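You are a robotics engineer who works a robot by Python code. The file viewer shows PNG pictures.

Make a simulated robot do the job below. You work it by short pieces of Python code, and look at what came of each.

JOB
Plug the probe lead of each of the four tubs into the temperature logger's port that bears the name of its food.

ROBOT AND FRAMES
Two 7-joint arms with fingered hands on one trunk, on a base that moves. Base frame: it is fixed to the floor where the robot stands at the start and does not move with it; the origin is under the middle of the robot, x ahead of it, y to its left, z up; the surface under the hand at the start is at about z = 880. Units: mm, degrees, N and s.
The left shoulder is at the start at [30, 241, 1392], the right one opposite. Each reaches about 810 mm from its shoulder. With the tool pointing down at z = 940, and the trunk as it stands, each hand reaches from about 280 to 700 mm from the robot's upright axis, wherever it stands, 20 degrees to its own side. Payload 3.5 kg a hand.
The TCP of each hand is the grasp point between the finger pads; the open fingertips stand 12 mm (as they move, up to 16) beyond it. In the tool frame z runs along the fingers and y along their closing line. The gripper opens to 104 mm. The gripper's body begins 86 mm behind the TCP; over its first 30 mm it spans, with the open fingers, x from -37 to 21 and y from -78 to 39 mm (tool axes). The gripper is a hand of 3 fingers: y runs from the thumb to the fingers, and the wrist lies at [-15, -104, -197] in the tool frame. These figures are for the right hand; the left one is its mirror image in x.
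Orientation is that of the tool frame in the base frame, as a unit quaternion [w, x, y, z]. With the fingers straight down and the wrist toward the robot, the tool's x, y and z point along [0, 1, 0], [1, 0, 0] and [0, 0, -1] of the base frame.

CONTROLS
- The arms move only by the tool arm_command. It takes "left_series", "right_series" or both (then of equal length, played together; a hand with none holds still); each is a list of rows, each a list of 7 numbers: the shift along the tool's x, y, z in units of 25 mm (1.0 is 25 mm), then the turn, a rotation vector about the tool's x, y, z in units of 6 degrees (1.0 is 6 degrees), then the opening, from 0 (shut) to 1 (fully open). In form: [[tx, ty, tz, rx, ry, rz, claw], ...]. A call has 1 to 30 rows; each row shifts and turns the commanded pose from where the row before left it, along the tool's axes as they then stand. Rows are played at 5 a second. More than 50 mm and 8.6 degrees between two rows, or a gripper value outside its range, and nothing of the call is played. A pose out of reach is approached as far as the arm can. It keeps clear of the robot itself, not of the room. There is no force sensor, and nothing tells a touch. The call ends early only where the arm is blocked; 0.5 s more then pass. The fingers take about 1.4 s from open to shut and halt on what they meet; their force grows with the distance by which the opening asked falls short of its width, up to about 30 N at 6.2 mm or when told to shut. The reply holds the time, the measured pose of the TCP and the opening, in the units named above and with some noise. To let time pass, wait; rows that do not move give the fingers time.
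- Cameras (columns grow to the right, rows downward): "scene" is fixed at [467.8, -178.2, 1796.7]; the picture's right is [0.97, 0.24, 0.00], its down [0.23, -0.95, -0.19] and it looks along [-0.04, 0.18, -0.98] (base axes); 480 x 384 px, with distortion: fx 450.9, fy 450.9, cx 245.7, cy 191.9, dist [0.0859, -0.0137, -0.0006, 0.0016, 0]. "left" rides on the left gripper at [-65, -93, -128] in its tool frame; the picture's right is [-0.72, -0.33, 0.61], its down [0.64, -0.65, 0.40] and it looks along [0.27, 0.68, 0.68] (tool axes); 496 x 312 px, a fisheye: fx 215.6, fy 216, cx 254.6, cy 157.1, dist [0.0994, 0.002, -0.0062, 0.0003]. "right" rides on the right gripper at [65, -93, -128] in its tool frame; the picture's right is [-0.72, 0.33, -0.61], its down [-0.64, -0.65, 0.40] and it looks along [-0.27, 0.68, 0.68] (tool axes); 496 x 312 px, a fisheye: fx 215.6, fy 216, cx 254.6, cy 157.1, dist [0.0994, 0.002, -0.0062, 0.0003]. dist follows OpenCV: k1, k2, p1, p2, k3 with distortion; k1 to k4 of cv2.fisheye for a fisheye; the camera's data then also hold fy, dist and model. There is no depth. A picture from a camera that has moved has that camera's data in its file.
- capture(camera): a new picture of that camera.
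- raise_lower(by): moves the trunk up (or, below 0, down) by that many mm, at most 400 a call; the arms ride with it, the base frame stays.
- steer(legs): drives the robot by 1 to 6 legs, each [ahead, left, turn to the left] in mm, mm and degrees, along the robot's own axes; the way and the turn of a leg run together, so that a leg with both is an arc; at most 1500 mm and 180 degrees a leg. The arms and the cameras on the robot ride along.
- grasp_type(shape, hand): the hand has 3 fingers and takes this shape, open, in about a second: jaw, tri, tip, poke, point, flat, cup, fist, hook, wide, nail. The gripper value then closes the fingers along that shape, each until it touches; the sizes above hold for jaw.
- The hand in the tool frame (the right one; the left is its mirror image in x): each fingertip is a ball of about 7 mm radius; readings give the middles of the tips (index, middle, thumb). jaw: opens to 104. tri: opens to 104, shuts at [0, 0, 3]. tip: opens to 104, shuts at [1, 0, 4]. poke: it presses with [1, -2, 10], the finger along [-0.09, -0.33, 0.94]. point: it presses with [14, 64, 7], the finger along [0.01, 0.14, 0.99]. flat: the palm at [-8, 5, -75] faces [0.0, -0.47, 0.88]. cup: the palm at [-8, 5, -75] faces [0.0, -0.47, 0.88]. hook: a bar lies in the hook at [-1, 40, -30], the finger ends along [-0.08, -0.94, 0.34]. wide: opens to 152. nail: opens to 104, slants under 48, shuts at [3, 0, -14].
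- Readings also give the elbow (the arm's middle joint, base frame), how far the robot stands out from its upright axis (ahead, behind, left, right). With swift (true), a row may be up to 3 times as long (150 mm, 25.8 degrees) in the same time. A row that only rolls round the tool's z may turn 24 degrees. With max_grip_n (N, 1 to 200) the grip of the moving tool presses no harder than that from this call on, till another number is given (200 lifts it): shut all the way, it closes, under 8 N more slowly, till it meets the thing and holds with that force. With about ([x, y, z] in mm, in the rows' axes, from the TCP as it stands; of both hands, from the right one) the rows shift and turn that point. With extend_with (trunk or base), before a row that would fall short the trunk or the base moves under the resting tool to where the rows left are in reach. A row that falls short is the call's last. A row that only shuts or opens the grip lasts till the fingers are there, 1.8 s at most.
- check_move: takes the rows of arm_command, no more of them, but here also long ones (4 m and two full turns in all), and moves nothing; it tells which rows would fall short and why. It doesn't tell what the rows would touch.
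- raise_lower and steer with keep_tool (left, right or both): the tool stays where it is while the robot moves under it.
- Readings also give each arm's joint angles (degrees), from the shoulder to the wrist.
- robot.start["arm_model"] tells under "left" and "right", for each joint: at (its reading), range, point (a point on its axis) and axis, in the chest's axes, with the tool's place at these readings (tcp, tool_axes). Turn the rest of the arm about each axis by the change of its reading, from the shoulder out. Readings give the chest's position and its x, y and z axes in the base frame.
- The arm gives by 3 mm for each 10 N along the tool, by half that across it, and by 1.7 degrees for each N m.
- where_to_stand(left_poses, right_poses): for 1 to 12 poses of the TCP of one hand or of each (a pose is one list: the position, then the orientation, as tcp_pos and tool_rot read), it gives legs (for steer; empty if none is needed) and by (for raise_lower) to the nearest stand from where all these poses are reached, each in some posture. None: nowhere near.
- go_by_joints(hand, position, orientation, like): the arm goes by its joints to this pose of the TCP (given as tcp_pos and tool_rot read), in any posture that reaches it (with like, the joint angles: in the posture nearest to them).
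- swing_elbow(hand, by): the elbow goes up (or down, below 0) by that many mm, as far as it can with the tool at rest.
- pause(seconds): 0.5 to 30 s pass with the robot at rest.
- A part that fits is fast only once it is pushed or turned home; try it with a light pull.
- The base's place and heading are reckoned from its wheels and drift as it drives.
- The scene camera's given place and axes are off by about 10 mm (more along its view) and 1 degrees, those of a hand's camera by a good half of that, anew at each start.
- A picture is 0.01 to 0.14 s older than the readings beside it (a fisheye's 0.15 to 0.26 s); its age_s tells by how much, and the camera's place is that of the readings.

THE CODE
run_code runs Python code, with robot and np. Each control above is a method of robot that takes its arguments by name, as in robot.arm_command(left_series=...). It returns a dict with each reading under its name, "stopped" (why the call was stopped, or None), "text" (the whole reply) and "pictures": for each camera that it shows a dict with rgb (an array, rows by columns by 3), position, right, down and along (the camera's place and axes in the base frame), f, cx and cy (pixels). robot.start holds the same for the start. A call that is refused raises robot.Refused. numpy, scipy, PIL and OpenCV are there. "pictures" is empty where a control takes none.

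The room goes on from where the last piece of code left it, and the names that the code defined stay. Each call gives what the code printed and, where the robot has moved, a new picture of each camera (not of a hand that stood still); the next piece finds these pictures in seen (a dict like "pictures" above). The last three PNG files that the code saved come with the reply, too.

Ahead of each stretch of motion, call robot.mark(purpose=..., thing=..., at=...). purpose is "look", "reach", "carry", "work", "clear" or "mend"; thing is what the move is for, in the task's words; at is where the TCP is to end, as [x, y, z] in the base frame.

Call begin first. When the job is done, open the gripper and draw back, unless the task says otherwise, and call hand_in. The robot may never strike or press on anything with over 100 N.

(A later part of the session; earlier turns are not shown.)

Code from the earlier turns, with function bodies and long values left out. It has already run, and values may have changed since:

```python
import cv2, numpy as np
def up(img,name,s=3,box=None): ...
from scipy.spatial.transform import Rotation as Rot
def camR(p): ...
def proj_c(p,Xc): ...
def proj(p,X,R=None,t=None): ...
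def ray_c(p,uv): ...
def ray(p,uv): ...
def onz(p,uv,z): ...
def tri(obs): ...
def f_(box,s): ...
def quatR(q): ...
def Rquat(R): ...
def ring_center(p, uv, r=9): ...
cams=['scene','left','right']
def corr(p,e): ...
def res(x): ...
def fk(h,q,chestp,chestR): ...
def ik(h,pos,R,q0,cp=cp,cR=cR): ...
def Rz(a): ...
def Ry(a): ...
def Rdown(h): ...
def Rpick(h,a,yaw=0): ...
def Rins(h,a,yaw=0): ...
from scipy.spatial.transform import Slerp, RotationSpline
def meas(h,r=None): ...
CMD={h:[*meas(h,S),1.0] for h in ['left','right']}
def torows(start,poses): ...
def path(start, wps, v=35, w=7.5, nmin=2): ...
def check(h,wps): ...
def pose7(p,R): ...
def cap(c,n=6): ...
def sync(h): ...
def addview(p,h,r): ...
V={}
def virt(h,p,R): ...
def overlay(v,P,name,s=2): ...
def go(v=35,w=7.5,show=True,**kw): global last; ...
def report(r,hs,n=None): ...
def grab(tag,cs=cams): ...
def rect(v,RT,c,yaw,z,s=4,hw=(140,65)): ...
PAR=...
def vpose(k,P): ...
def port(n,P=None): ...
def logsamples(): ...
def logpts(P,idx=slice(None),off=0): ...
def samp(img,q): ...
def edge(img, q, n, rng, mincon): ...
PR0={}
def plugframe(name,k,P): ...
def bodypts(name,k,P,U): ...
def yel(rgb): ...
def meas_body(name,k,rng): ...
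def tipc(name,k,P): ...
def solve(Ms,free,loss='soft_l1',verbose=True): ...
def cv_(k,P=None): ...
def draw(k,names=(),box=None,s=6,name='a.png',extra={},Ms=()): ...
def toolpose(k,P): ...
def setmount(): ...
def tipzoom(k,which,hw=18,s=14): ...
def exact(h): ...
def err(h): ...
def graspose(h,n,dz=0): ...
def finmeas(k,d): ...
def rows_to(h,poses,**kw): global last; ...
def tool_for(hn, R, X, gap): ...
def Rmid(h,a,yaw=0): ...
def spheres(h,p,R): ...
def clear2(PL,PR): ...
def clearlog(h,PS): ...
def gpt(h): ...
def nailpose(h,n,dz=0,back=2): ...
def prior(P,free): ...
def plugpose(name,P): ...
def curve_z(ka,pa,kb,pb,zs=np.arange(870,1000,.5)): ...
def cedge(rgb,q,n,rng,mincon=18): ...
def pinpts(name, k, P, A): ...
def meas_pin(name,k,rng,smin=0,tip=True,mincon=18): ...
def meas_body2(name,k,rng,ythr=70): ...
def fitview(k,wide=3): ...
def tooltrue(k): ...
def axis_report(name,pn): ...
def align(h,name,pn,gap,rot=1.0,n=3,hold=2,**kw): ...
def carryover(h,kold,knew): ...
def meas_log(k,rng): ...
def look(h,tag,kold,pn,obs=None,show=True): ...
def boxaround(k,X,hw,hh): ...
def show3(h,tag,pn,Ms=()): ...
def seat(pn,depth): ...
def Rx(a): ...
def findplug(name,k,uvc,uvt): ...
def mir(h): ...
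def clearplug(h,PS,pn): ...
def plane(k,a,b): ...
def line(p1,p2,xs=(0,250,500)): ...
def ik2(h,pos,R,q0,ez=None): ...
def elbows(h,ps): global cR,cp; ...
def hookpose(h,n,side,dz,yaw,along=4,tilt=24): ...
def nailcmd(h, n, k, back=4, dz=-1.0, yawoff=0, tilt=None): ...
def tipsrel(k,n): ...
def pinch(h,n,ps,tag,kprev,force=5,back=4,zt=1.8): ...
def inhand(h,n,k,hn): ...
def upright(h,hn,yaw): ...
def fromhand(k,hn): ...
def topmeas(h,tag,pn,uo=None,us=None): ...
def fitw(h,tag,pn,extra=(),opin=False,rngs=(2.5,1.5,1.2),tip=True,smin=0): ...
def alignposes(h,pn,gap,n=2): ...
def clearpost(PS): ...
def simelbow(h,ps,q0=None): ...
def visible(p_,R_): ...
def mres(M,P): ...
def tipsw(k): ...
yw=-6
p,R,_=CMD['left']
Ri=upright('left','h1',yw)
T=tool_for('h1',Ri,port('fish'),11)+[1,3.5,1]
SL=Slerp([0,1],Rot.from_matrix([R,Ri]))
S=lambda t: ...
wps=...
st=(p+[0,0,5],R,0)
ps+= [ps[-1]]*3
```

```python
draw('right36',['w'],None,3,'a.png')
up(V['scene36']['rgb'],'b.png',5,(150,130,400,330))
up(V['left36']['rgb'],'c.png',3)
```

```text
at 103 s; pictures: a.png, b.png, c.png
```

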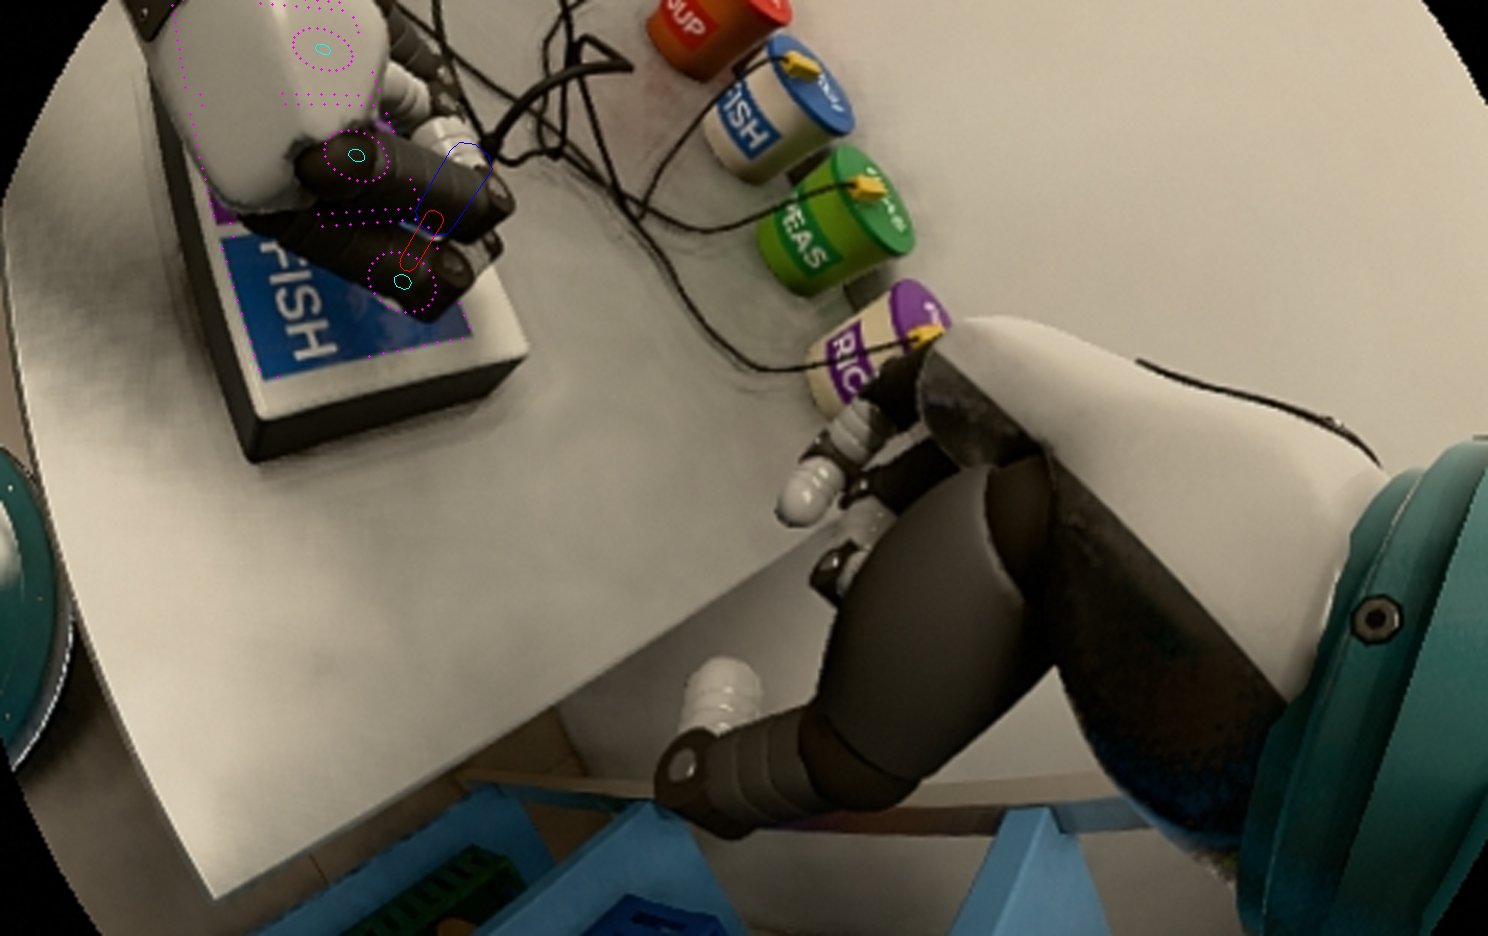

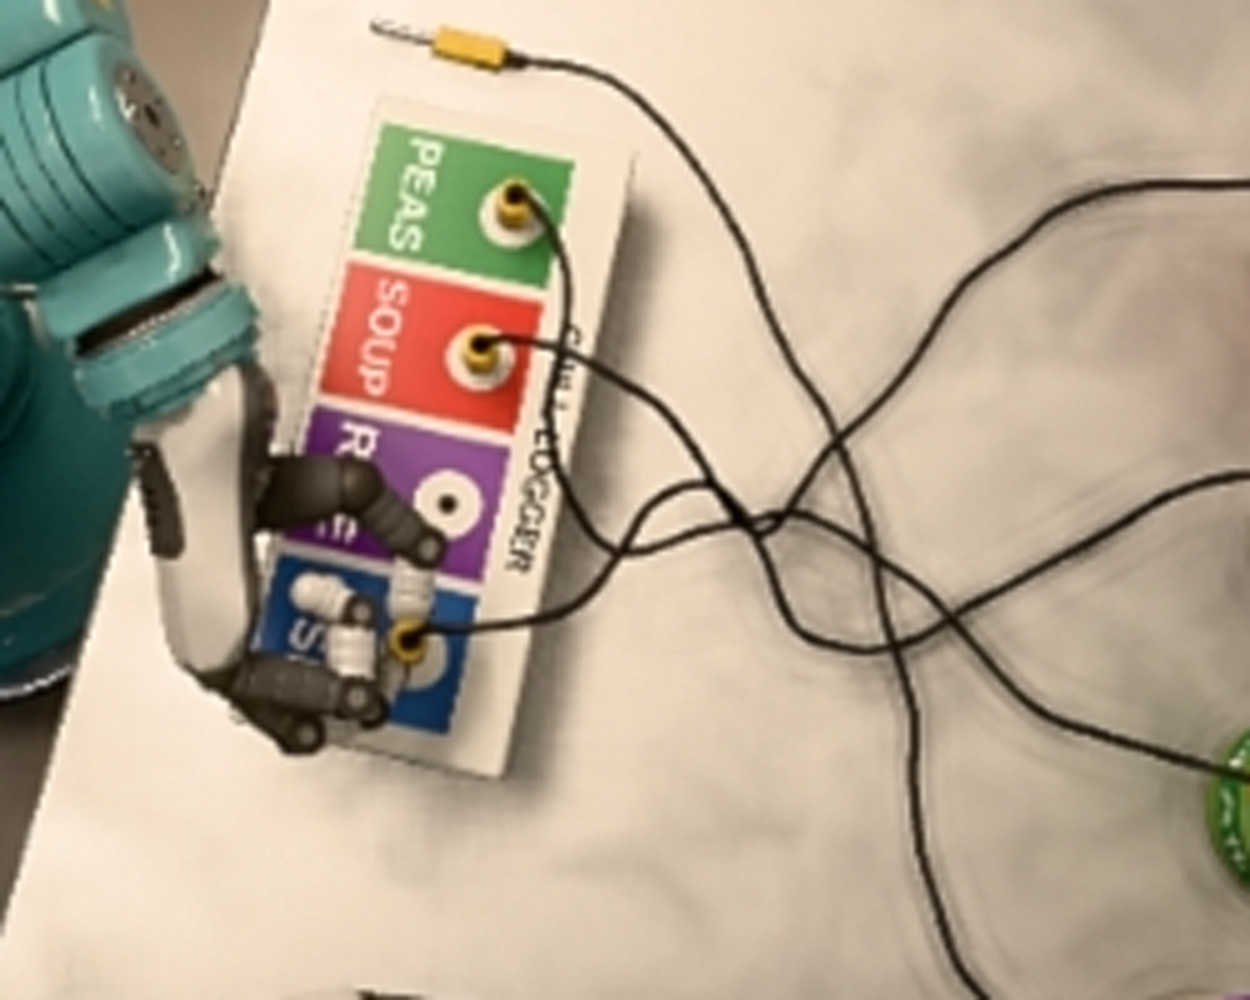

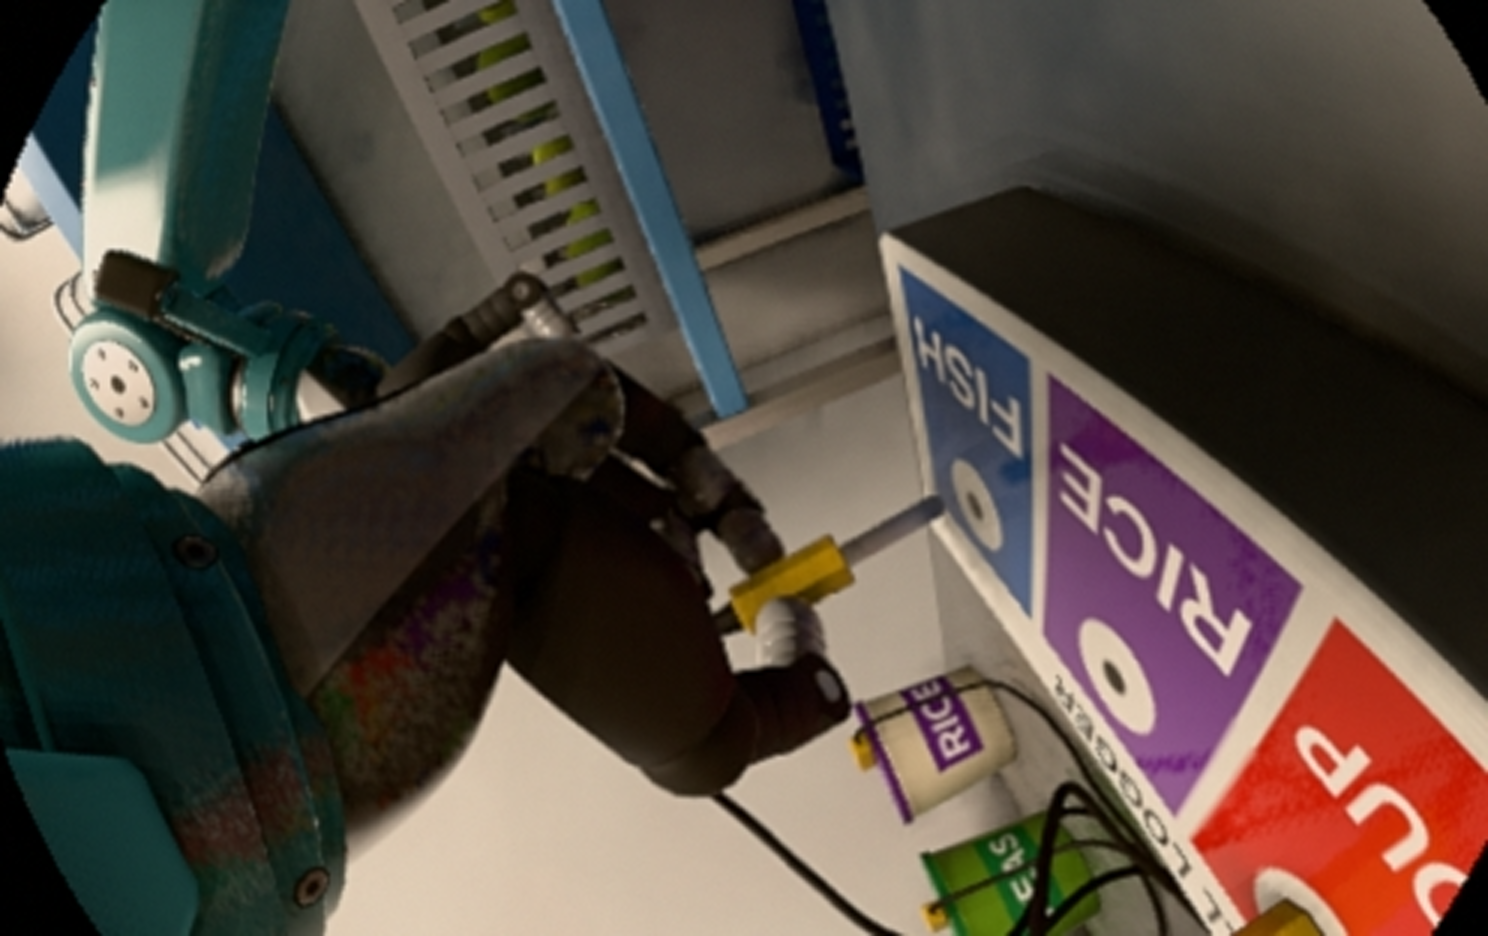

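```python
print(vpose('right36',PAR))
c,Rw=plugpose('w',PAR)
bx=boxaround('scene36',c,14,14); print(bx)
draw('scene36',['w'],bx,32,'a.png')
up(V['scene36']['rgb'],'b.png',32,bx)
```

```text
(array([[ 0.57210991, -0.2699085 ,  0.77449316],
       [-0.41539353, -0.90958528, -0.01014089],
       [ 0.70720469, -0.31591774, -0.63250099]]), array([ 313.32646819, -260.80701471, 1142.1481266 ]))
(216, 244, 244, 272)
at 103 s; pictures: a.png, b.png
```

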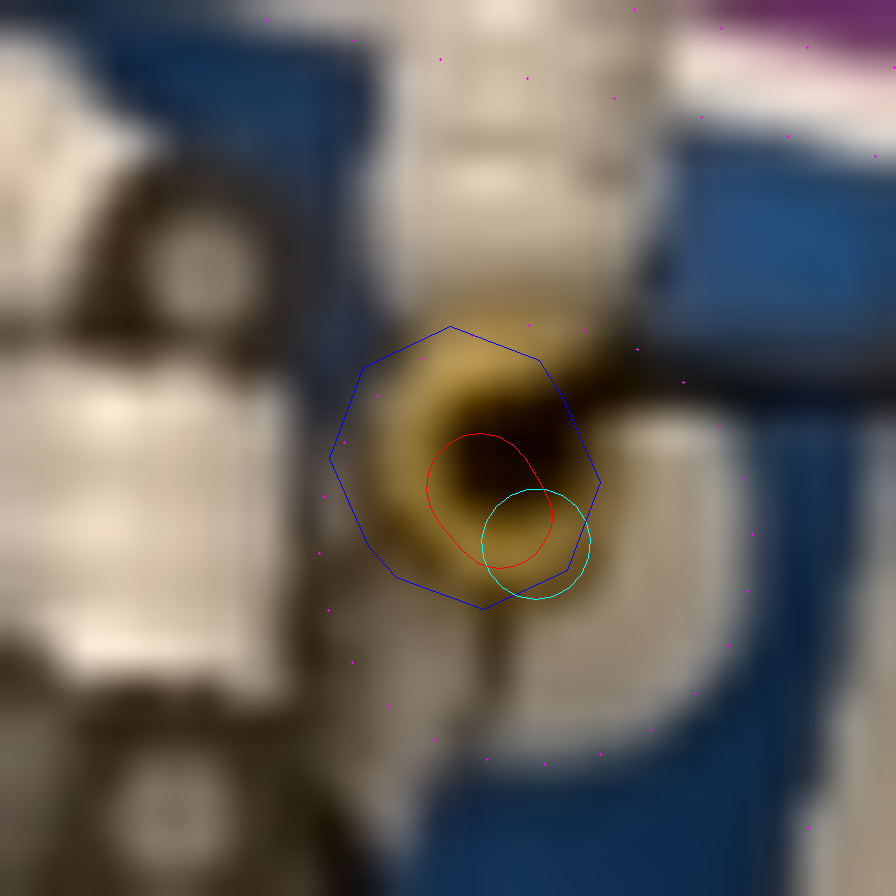

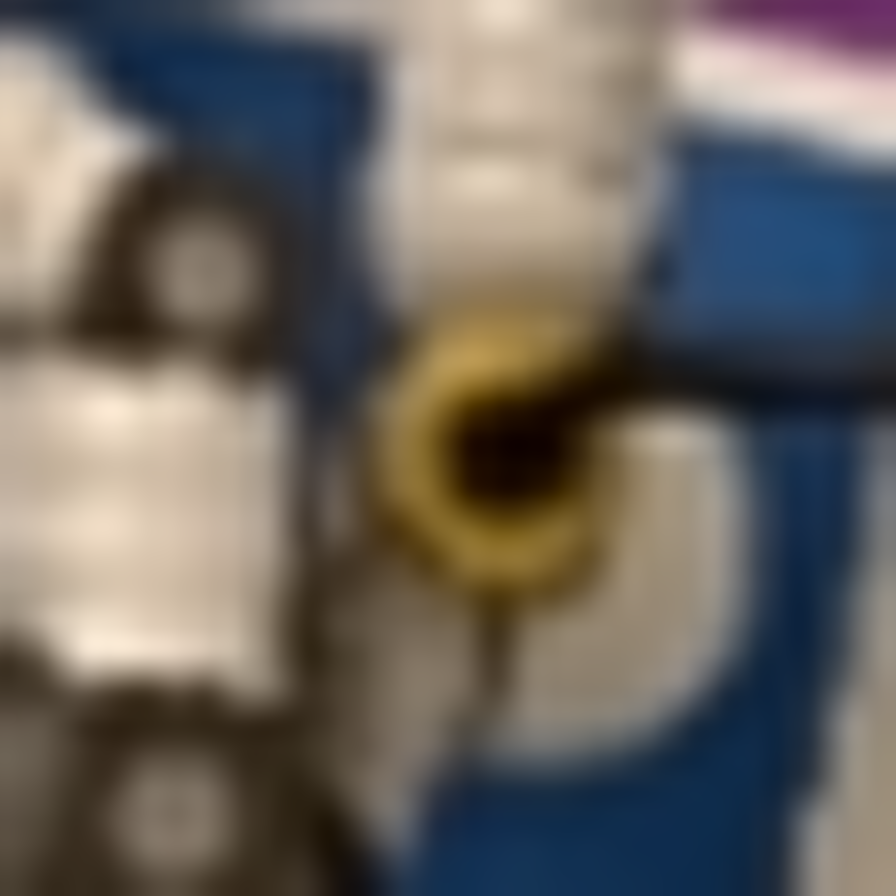

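```python
def fit2(h,tag,pn,extra=(),rngs=(5,2.5,1.5,1.2),tip=True,smin=0,sdy=None,verbose=False):
    k=h+tag; ya=tooltrue(k)[1][:,1]; a0=PR0['w'][:,0].copy()
    pri=[dict(kind='fn',f=lambda P:P['w'][5:]/10)]
    if sdy: pri.append(dict(kind='fn',f=lambda P:np.array([np.degrees((plugpose('w',P)[1][:,0]-a0)@ya)/sdy])))
    for rng in rngs:
        Me=[meas_pin('w',k,rng,tip=tip,smin=smin),meas_body2('w',k,rng)]
        solve(Me+list(extra)+pri,['w'],verbose=verbose and rng==rngs[-1])
    axis_report('w',pn)
    print([(M['kind'],M['k'],len(mres(M,PAR)),round(float(mres(M,PAR).mean()),2),round(float(mres(M,PAR).std()),2)) for M in Me+list(extra)])
    return Me
top=[dict(kind='axis',k='scene36',name='w',s=15,m=f_(bx,32)(500,455),sd=.2)]
for ex,sdy in [([],None),(top,None),(top,1.)]:
    fromhand('left36','h1'); Me=fit2('left','36','fish',ex,sdy=sdy,verbose=True)
show3('left','36','fish',Me)
draw('scene36',['w'],bx,32,'b.png')
```

```text
w [ 423.62 -140.96  984.05   -2.82    4.88   -7.92] [0.82 0.69 0.15 0.82 1.09 7.73]
centre [ 423.62 -140.96  984.05] axis [0.084 0.046 0.995] lean deg (x,y) [4.8 2.6] end-port [-4.93 -1.49  9.31]
[('pin', 'left36', 47, 0.42, 0.43), ('body', 'left36', 67, 0.08, 0.55)]
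w [ 423.66 -140.97  983.95   -2.24    5.81   -8.24] [0.24 0.2  0.1  0.57 0.53 7.53]
centre [ 423.66 -140.97  983.95] axis [0.1   0.034 0.994] lean deg (x,y) [5.7 2. ] end-port [-5.59 -0.99  9.26]
[('pin', 'left36', 51, 0.4, 0.42), ('body', 'left36', 66, 0.03, 0.52), ('axis', 'scene36', 2, 0.05, 0.29)]
w [ 423.66 -140.98  983.95   -2.1     5.95   -7.91] [0.24 0.21 0.1  0.56 0.52 7.12]
centre [ 423.66 -140.98  983.95] axis [0.102 0.032 0.994] lean deg (x,y) [5.9 1.8] end-port [-5.69 -0.89  9.26]
[('pin', 'left36', 51, 0.42, 0.4), ('body', 'left36', 66, 0.04, 0.51), ('axis', 'scene36', 2, 0.15, 0.34)]
at 103 s; pictures: a.png, b.png
```

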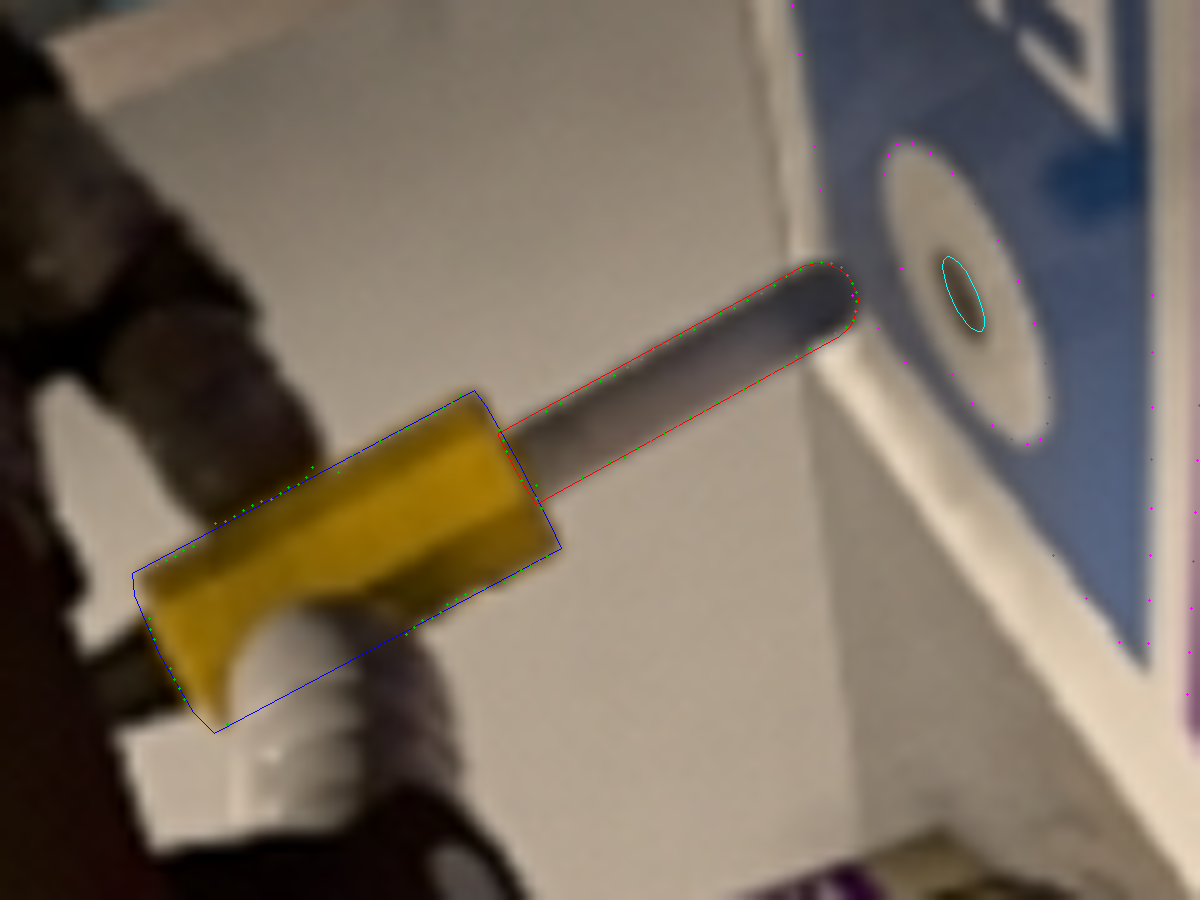

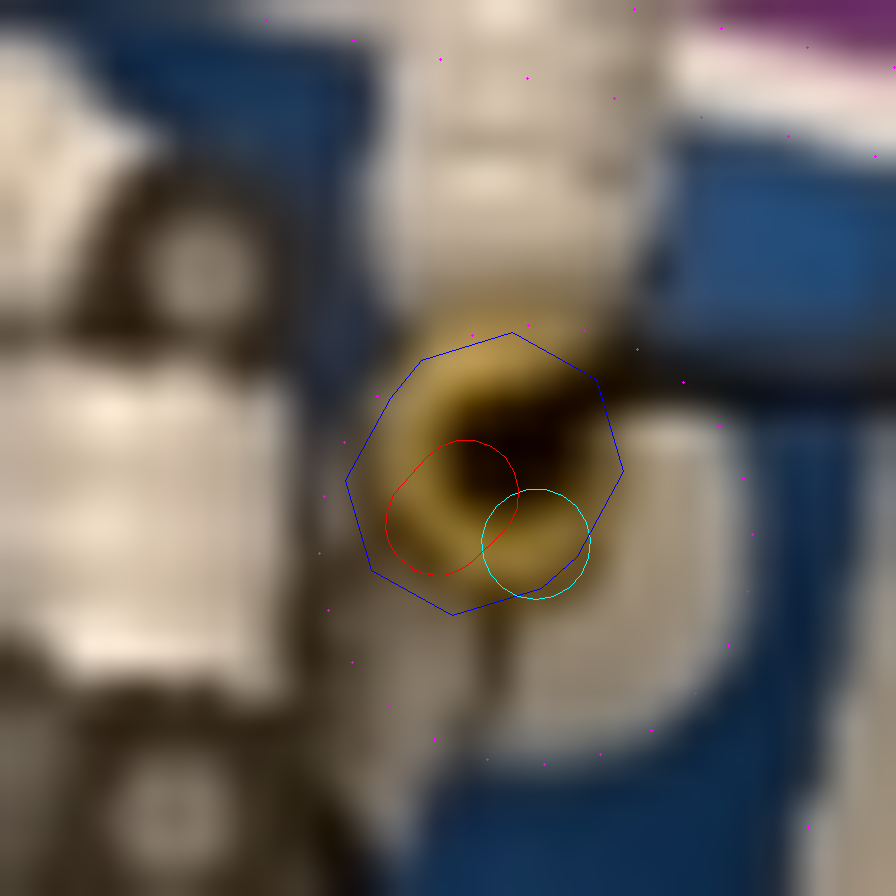

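```python
fromhand('left36','h1'); Me=fit2('left','36','fish',top,sdy=2.)
al=alignposes('left','fish',3.5)
p,R,g=al[-1]
deep=[(p-[0,0,d],R,g) for d in (0,12,25,36,42)]
print(p.round(1)); print(clearlog('left',deep),clearplug('left',deep,'soup'),clearplug('left',deep,'peas'))
print('cam',(deep[-1][0]+R@np.array([-65,-93,-128])).round())
elbows('left',al+deep); print(check('left',al+deep))
```

```text
centre [ 423.66 -140.98  983.94] axis [0.101 0.033 0.994] lean deg (x,y) [5.8 1.9] end-port [-5.62 -0.96  9.25]
[('pin', 'left36', 51, 0.4, 0.41), ('body', 'left36', 66, 0.04, 0.51), ('axis', 'scene36', 2, 0.08, 0.31)]
[ 438.  -140.6  982.7]
[38. 31. 20.  9.  3.] [55. 55. 55. 55. 55.] [102. 102. 102. 100.  99.]
cam [306. -33. 928.]
elbow y [211. 210. 210. 209. 207. 205. 204.] z [1043. 1041. 1041. 1041. 1040. 1040. 1039.] end q [ 12.  -3. -54.  86. -17. -23. -54.]
every row is in reach
left fingertips at the last pose, as now bent (base frame): [[421.0, -153.0, 940.0], [388.0, -135.0, 968.0], [423.0, -128.0, 942.0]]
at 103 s; pictures: scene
```

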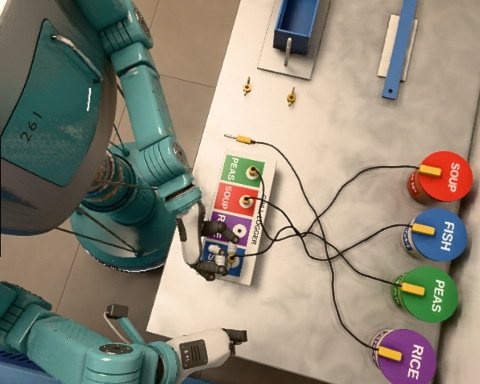

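```python
al=alignposes('left','fish',3.0,n=3)
robot.mark(purpose="work",thing="plug the FISH lead into the FISH port",at=(al[-1][0]-[0,0,33]).round().tolist())
r=rows_to('left',al+[al[-1]]*2); err('left'); grab('37')
for c in ['left','scene']: fitview(c+'37',4)
carryover('left','left36','left37'); axis_report('w','fish')
Me=fit2('left','37','fish',[],rngs=(2,1.5,1.2),sdy=2.,verbose=True)
c,Rw=plugpose('w',PAR); bx=boxaround('scene37',c,14,14)
show3('left','37','fish',Me); draw('scene37',['w'],bx,32,'b.png')
```

```text
rows 5 stopped None t 103.6
left [ 436.6 -144.   980.6] err [-1.4 -3.4 -1.6] [-0.35 -0.09 -0.13] gap 9.1 [[-4.8, 10.6, -12.8], [8.3, -4.5, -57.0], [-3.4, -14.2, -14.9]] [15.4, -1.1, -56.7, 93.0, -15.2, -31.0, -51.7] [115.5, 208.7, 1045.1]
chest [16.7, -0.2, 1333.9] [-1.6, 0.7, 0.1]
left exact [ 436.29 -144.88  981.03] err [-1.7  -4.26 -1.2 ] [-0.41 -0.2  -0.09]
left37 n 132 rms 0.5 v [ 0.76  0.65 -0.5   0.08  0.16  0.03] shift [ 0.37  0.99 -0.37]
scene37 n 160 rms 0.45 v [-0.04  0.13  0.31  0.    0.    0.03] shift [-0.03 -0.08 -0.33]
centre [ 426.41 -141.92  978.28] axis [0.002 0.003 1.   ] lean deg (x,y) [0.1 0.2] end-port [ 1.57 -0.51  3.33]
w [ 4.2683e+02 -1.4221e+02  9.7817e+02  8.2000e-01  1.1200e+00 -1.6800e+00] [0.69 0.58 0.1  0.78 0.95 8.83]
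centre [ 426.83 -142.21  978.17] axis [ 0.021 -0.012  1.   ] lean deg (x,y) [ 1.2 -0.7] end-port [ 1.12 -0.15  3.24]
[('pin', 'left37', 51, 0.41, 0.43), ('body', 'left37', 63, 0.01, 0.47)]
at 104 s; pictures: scene, left, a.png, b.png
```

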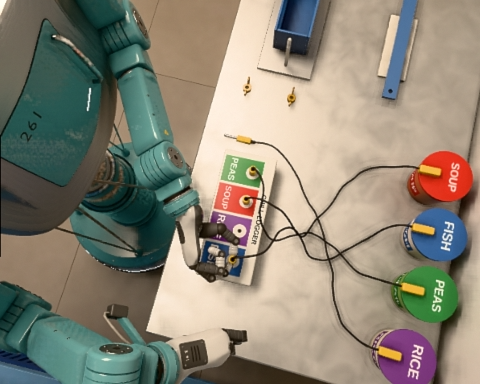

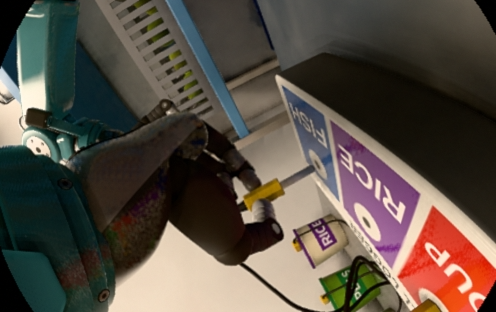

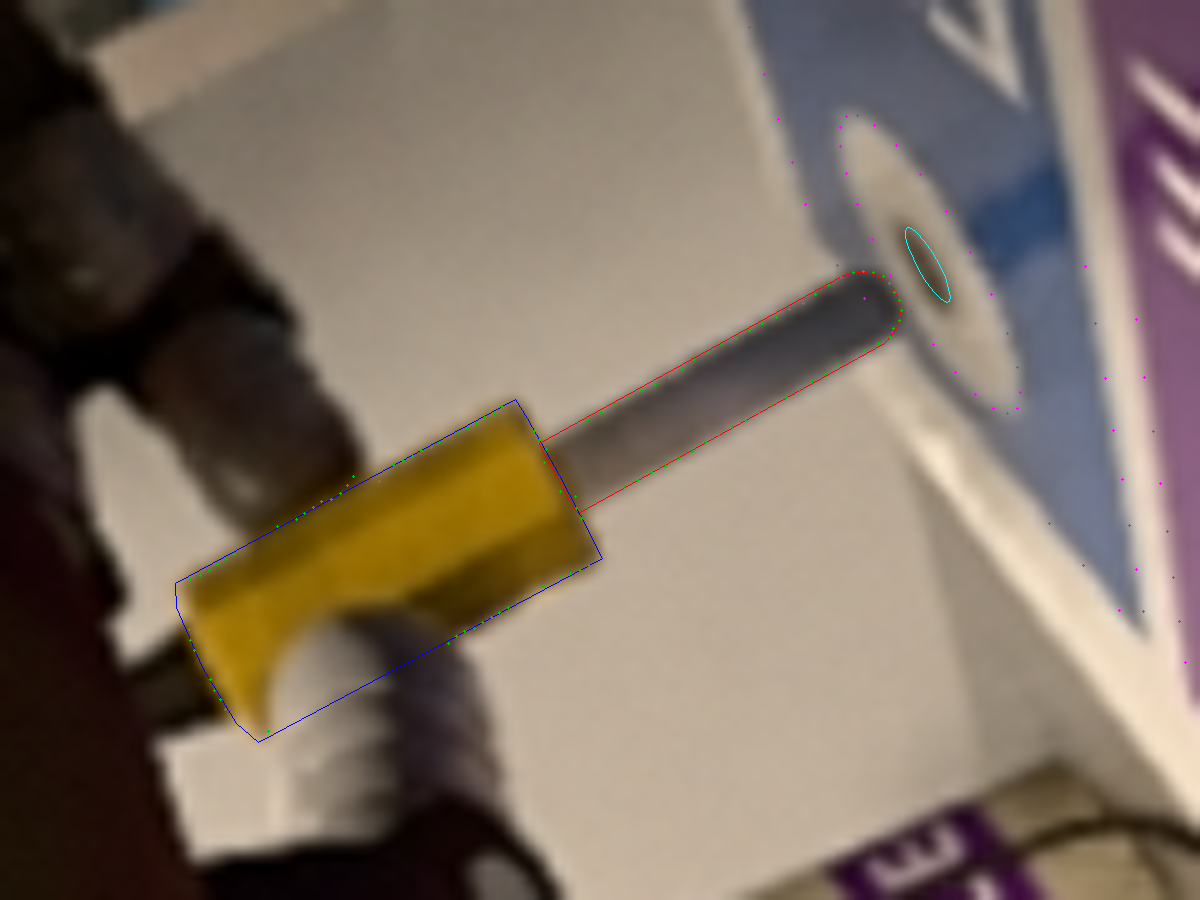

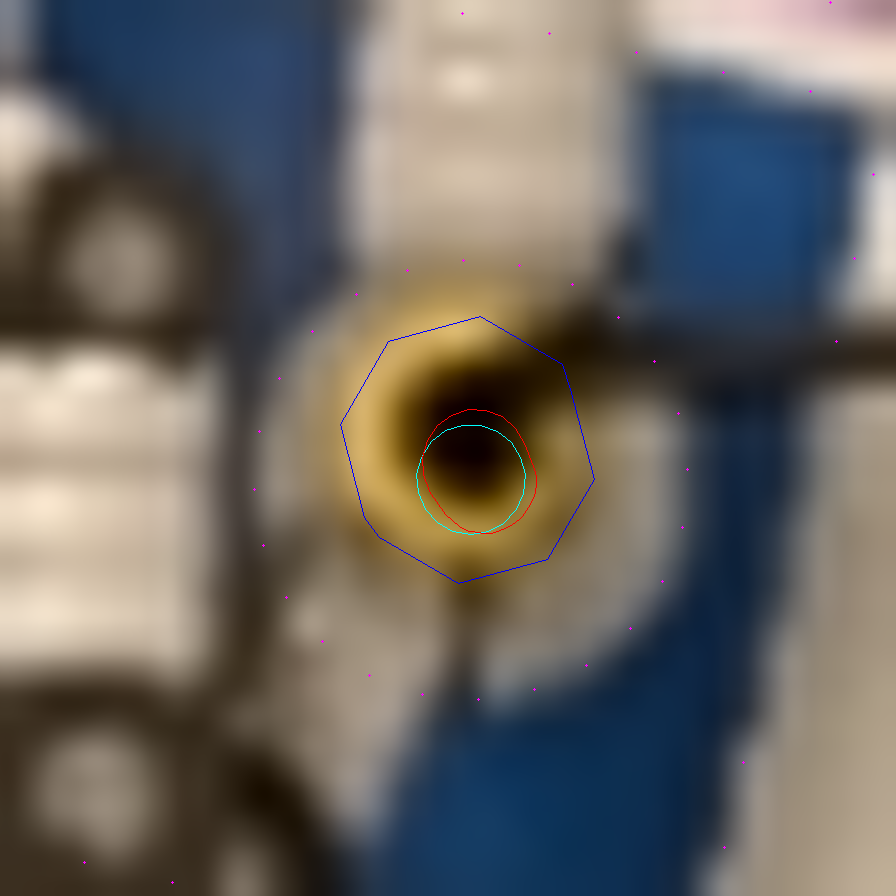

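```python
top=[dict(kind='axis',k='scene37',name='w',s=15,m=f_(bx,32)(462,434),sd=.2)]
Me=fit2('left','37','fish',top,rngs=(1.5,1.2),sdy=2.)
c,a,end=axis_report('w','fish'); d=port('fish')-end; d[2]=0; print(d)
p,R,g=CMD['left']; p=p+d
ps=[(p-[0,0,z],R,0) for z in (1,3,6,9,11,11,11)]
r=rows_to('left',ps); err('left'); grab('38')
for c in ['left','scene']: fitview(c+'38',4)
carryover('left','left37','left38'); axis_report('w','fish')
c,Rw=plugpose('w',PAR); bx=boxaround('scene38',c,14,14)
show3('left','38','fish'); draw('scene38',['w'],bx,32,'b.png')
```

```text
centre [ 426.65 -142.02  978.19] axis [ 0.018 -0.008  1.   ] lean deg (x,y) [ 1.  -0.5] end-port [ 1.09 -0.14  3.25]
[('pin', 'left37', 51, 0.42, 0.43), ('body', 'left37', 64, 0.01, 0.5), ('axis', 'scene37', 2, -0.02, 0.23)]
centre [ 426.65 -142.02  978.19] axis [ 0.018 -0.008  1.   ] lean deg (x,y) [ 1.  -0.5] end-port [ 1.09 -0.14  3.25]
[-1.08559373  0.13950292  0.        ]
rows 7 stopped None t 105.1
left [ 435.6 -142.8  969.4] err [-1.3 -2.3 -1.8] [-0.35 -0.09 -0.13] gap 8.4 [[-3.4, 10.9, -13.8], [9.7, -3.2, -57.4], [-2.6, -14.3, -15.0]] [14.3, -1.1, -56.4, 91.4, -16.5, -28.8, -51.2] [115.2, 213.8, 1044.7]
chest [16.8, -0.1, 1333.9] [-1.6, 0.7, 0.1]
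left exact [ 436.32 -143.21  969.52] err [-0.59 -2.73 -1.71] [-0.39 -0.04 -0.14]
left38 n 113 rms 0.52 v [-0.28 -2.18 -0.93 -0.07 -0.02  0.23] shift [-2.17 -0.64 -0.76]
scene38 n 153 rms 0.4 v [-0.01  0.1   0.49  0.    0.    0.01] shift [-0.   -0.01 -0.5 ]
centre [ 424.19 -141.84  967.1 ] axis [ 0.016 -0.008  1.   ] lean deg (x,y) [ 0.9 -0.4] end-port [-1.26  0.02 -7.84]
at 105 s; pictures: scene, left, a.png, b.png
```

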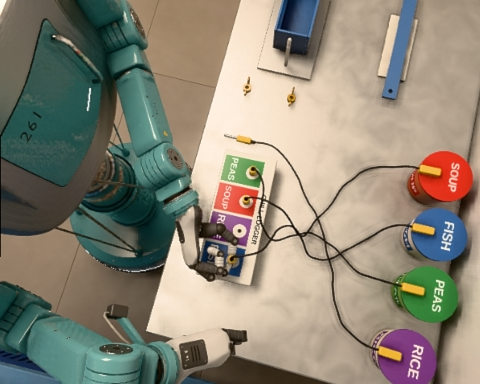

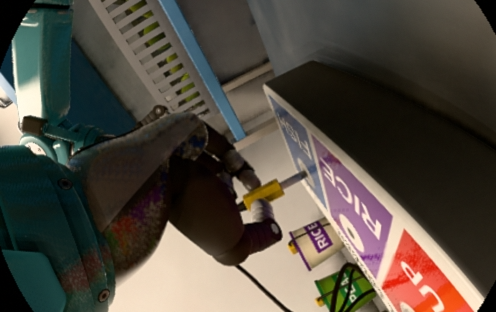

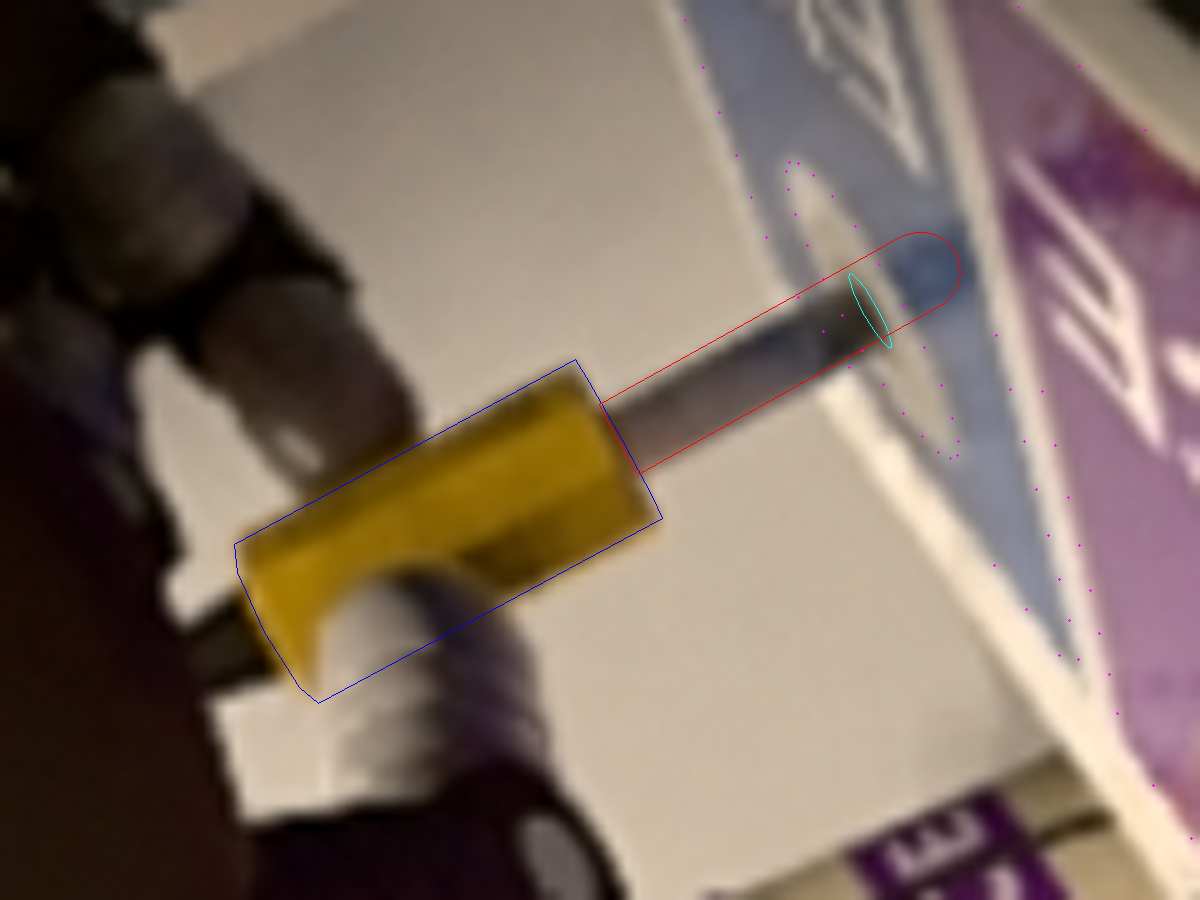

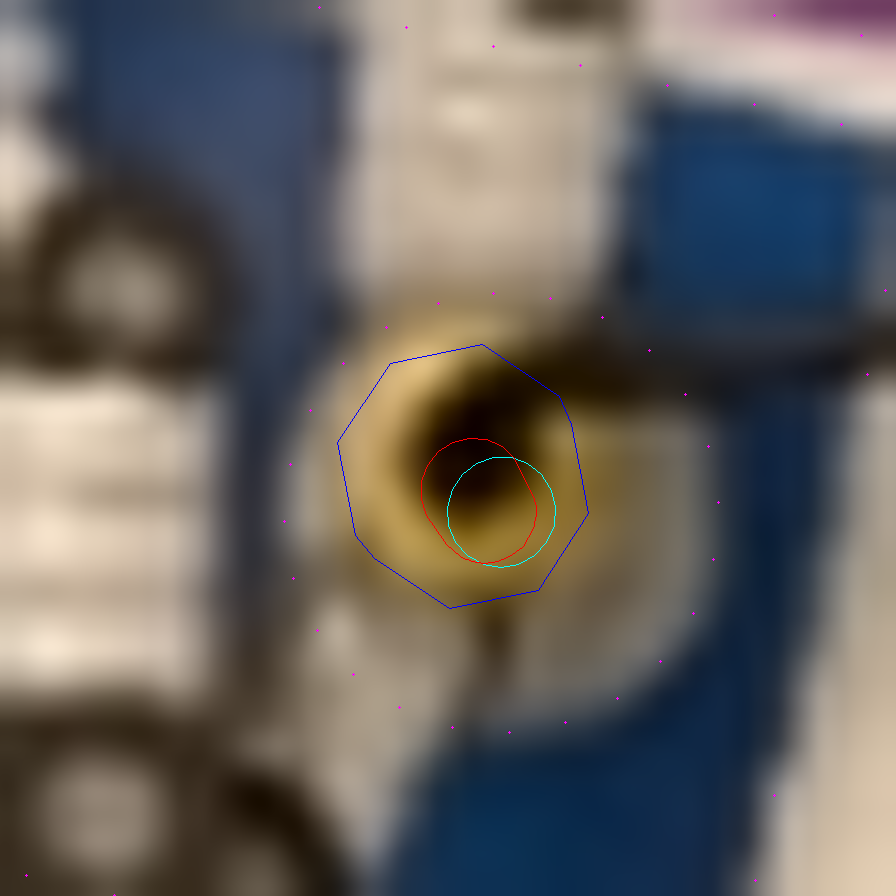

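```python
top=[dict(kind='axis',k='scene38',name='w',s=15,m=f_(bx,32)(474,462),sd=.25)]
Me=fit2('left','38','fish',top,rngs=(2,1.5,1.2),sdy=2.,tip=False,smin=7,verbose=True)
show3('left','38','fish',Me)
print(tipsrel('left38','w').round(1))
```

```text
w [ 425.11 -142.76  968.03   -1.73   -4.86   -8.6 ] [0.55 0.46 0.25 1.42 1.95 3.45]
centre [ 425.11 -142.76  968.03] axis [-0.068  0.027  0.997] lean deg (x,y) [-3.9  1.5] end-port [ 3.43 -2.44 -6.8 ]
[('pin', 'left38', 30, 0.57, 0.41), ('body', 'left38', 63, 0.04, 0.52), ('axis', 'scene38', 2, -1.02, 2.06)]
[[  2.7 -12.    0.4]
 [  4.9  11.1  10.3]]
at 105 s; pictures: a.png, b.png
```

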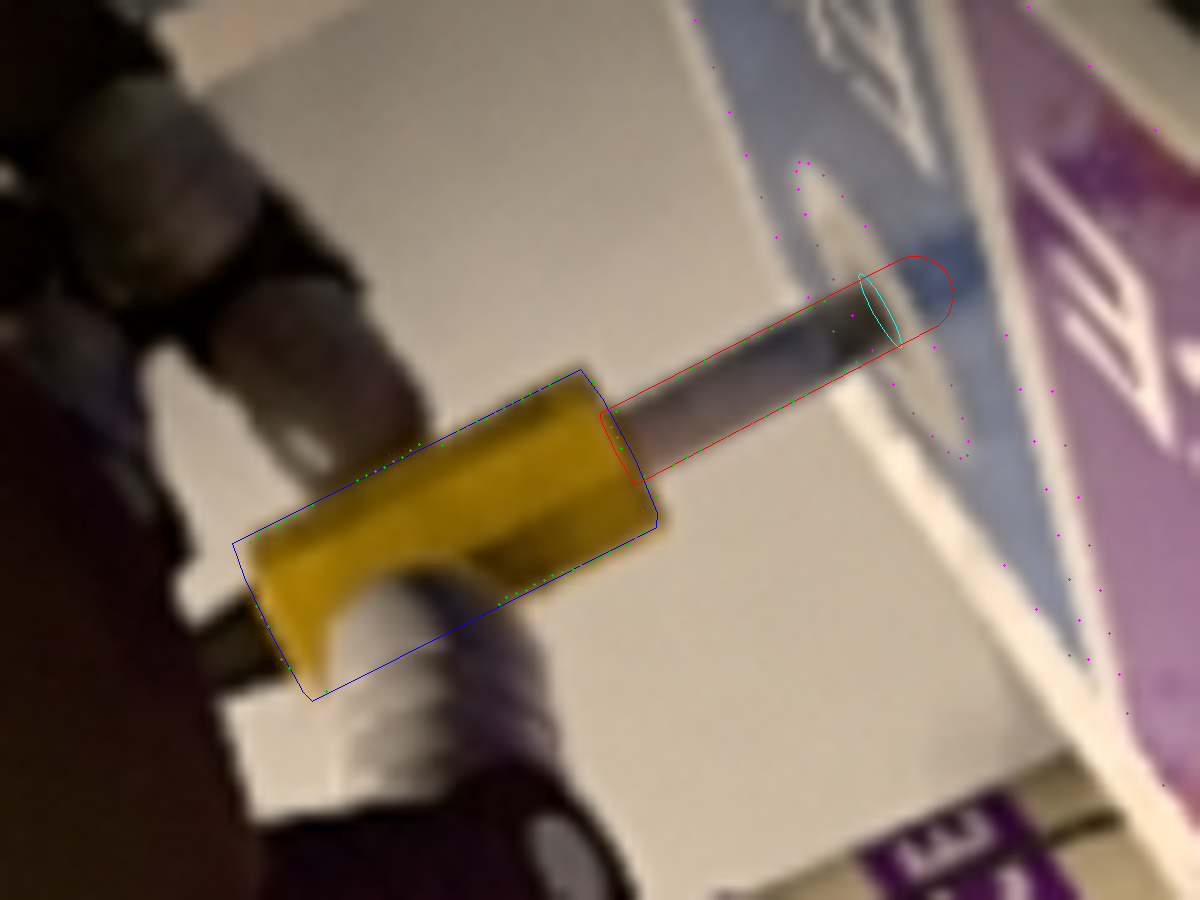

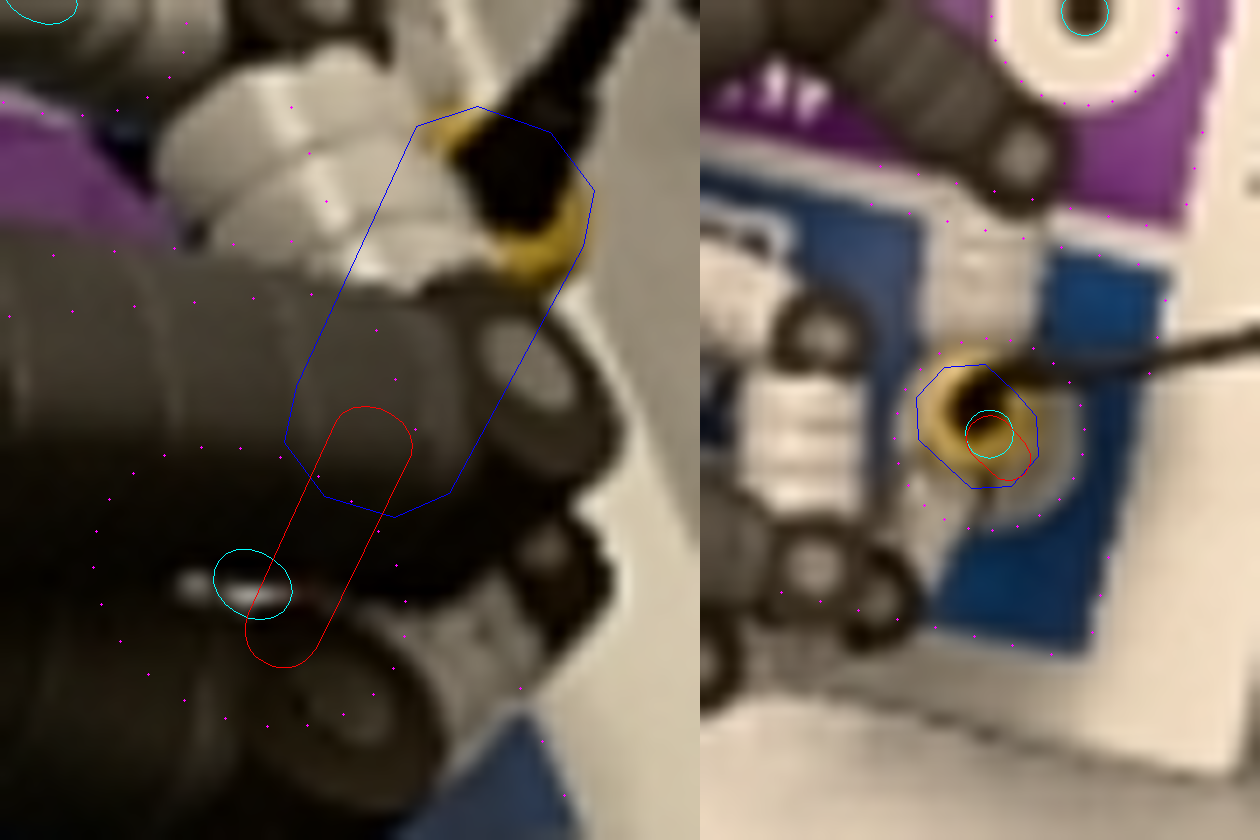

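```python
p,R,g=CMD['left']; p0=p.copy()
r=rows_to('left',[(p0-[0,0,z],R,0) for z in (3,7,10)]); err('left')
r=rows_to('left',[(p0-[0,0,z],R,0) for z in (11,12,15,19,23,27,29,30,30,30)],max_grip_n=30); err('left'); grab('39')
for c in ['left','scene']: fitview(c+'39',4)
seat('fish',30); show3('left','39','fish')
```

```text
rows 3 stopped None t 106.0
left [ 433.9 -142.9  962.4] err [-3.  -2.4  1.2] [-0.42 -0.16 -0.04] gap 8.4 [[-3.4, 10.9, -13.8], [9.7, -3.2, -57.4], [-1.7, -13.0, -16.5]] [13.7, -1.3, -56.0, 89.9, -17.4, -27.0, -50.9] [109.2, 209.9, 1038.8]
chest [16.5, -0.1, 1333.9] [-1.6, 0.7, 0.1]
left exact [ 434.03 -144.81  961.33] err [-2.88 -4.33  0.1 ] [-0.43 -0.14 -0.23]
rows 10 stopped None t 108.1
left [ 436.4 -145.1  945.3] err [-0.5 -4.6  4.1] [-0.79 -0.48 -0.14] gap 6.2 [[-3.4, 9.7, -13.3], [8.9, -2.8, -57.4], [-0.7, -13.5, -14.0]] [14.9, -1.1, -57.5, 86.1, -21.7, -24.0, -44.8] [113.3, 210.9, 1041.4]
chest [15.1, -0.1, 1334.3] [-1.6, 0.7, 0.1]
left exact [ 435.97 -145.26  946.15] err [-0.94 -4.77  4.93] [-0.75 -0.41 -0.28]
left39 n 17 rms 0.75 v [ 0.35 -0.59 -1.27  0.25  0.11  0.2 ] shift [-1.1   0.73 -0.59]
scene39 n 158 rms 0.47 v [-0.01  0.11  0.63  0.01  0.    0.01] shift [-0.01  0.01 -0.64]
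at 108 s; pictures: scene, left, a.png, b.png
```

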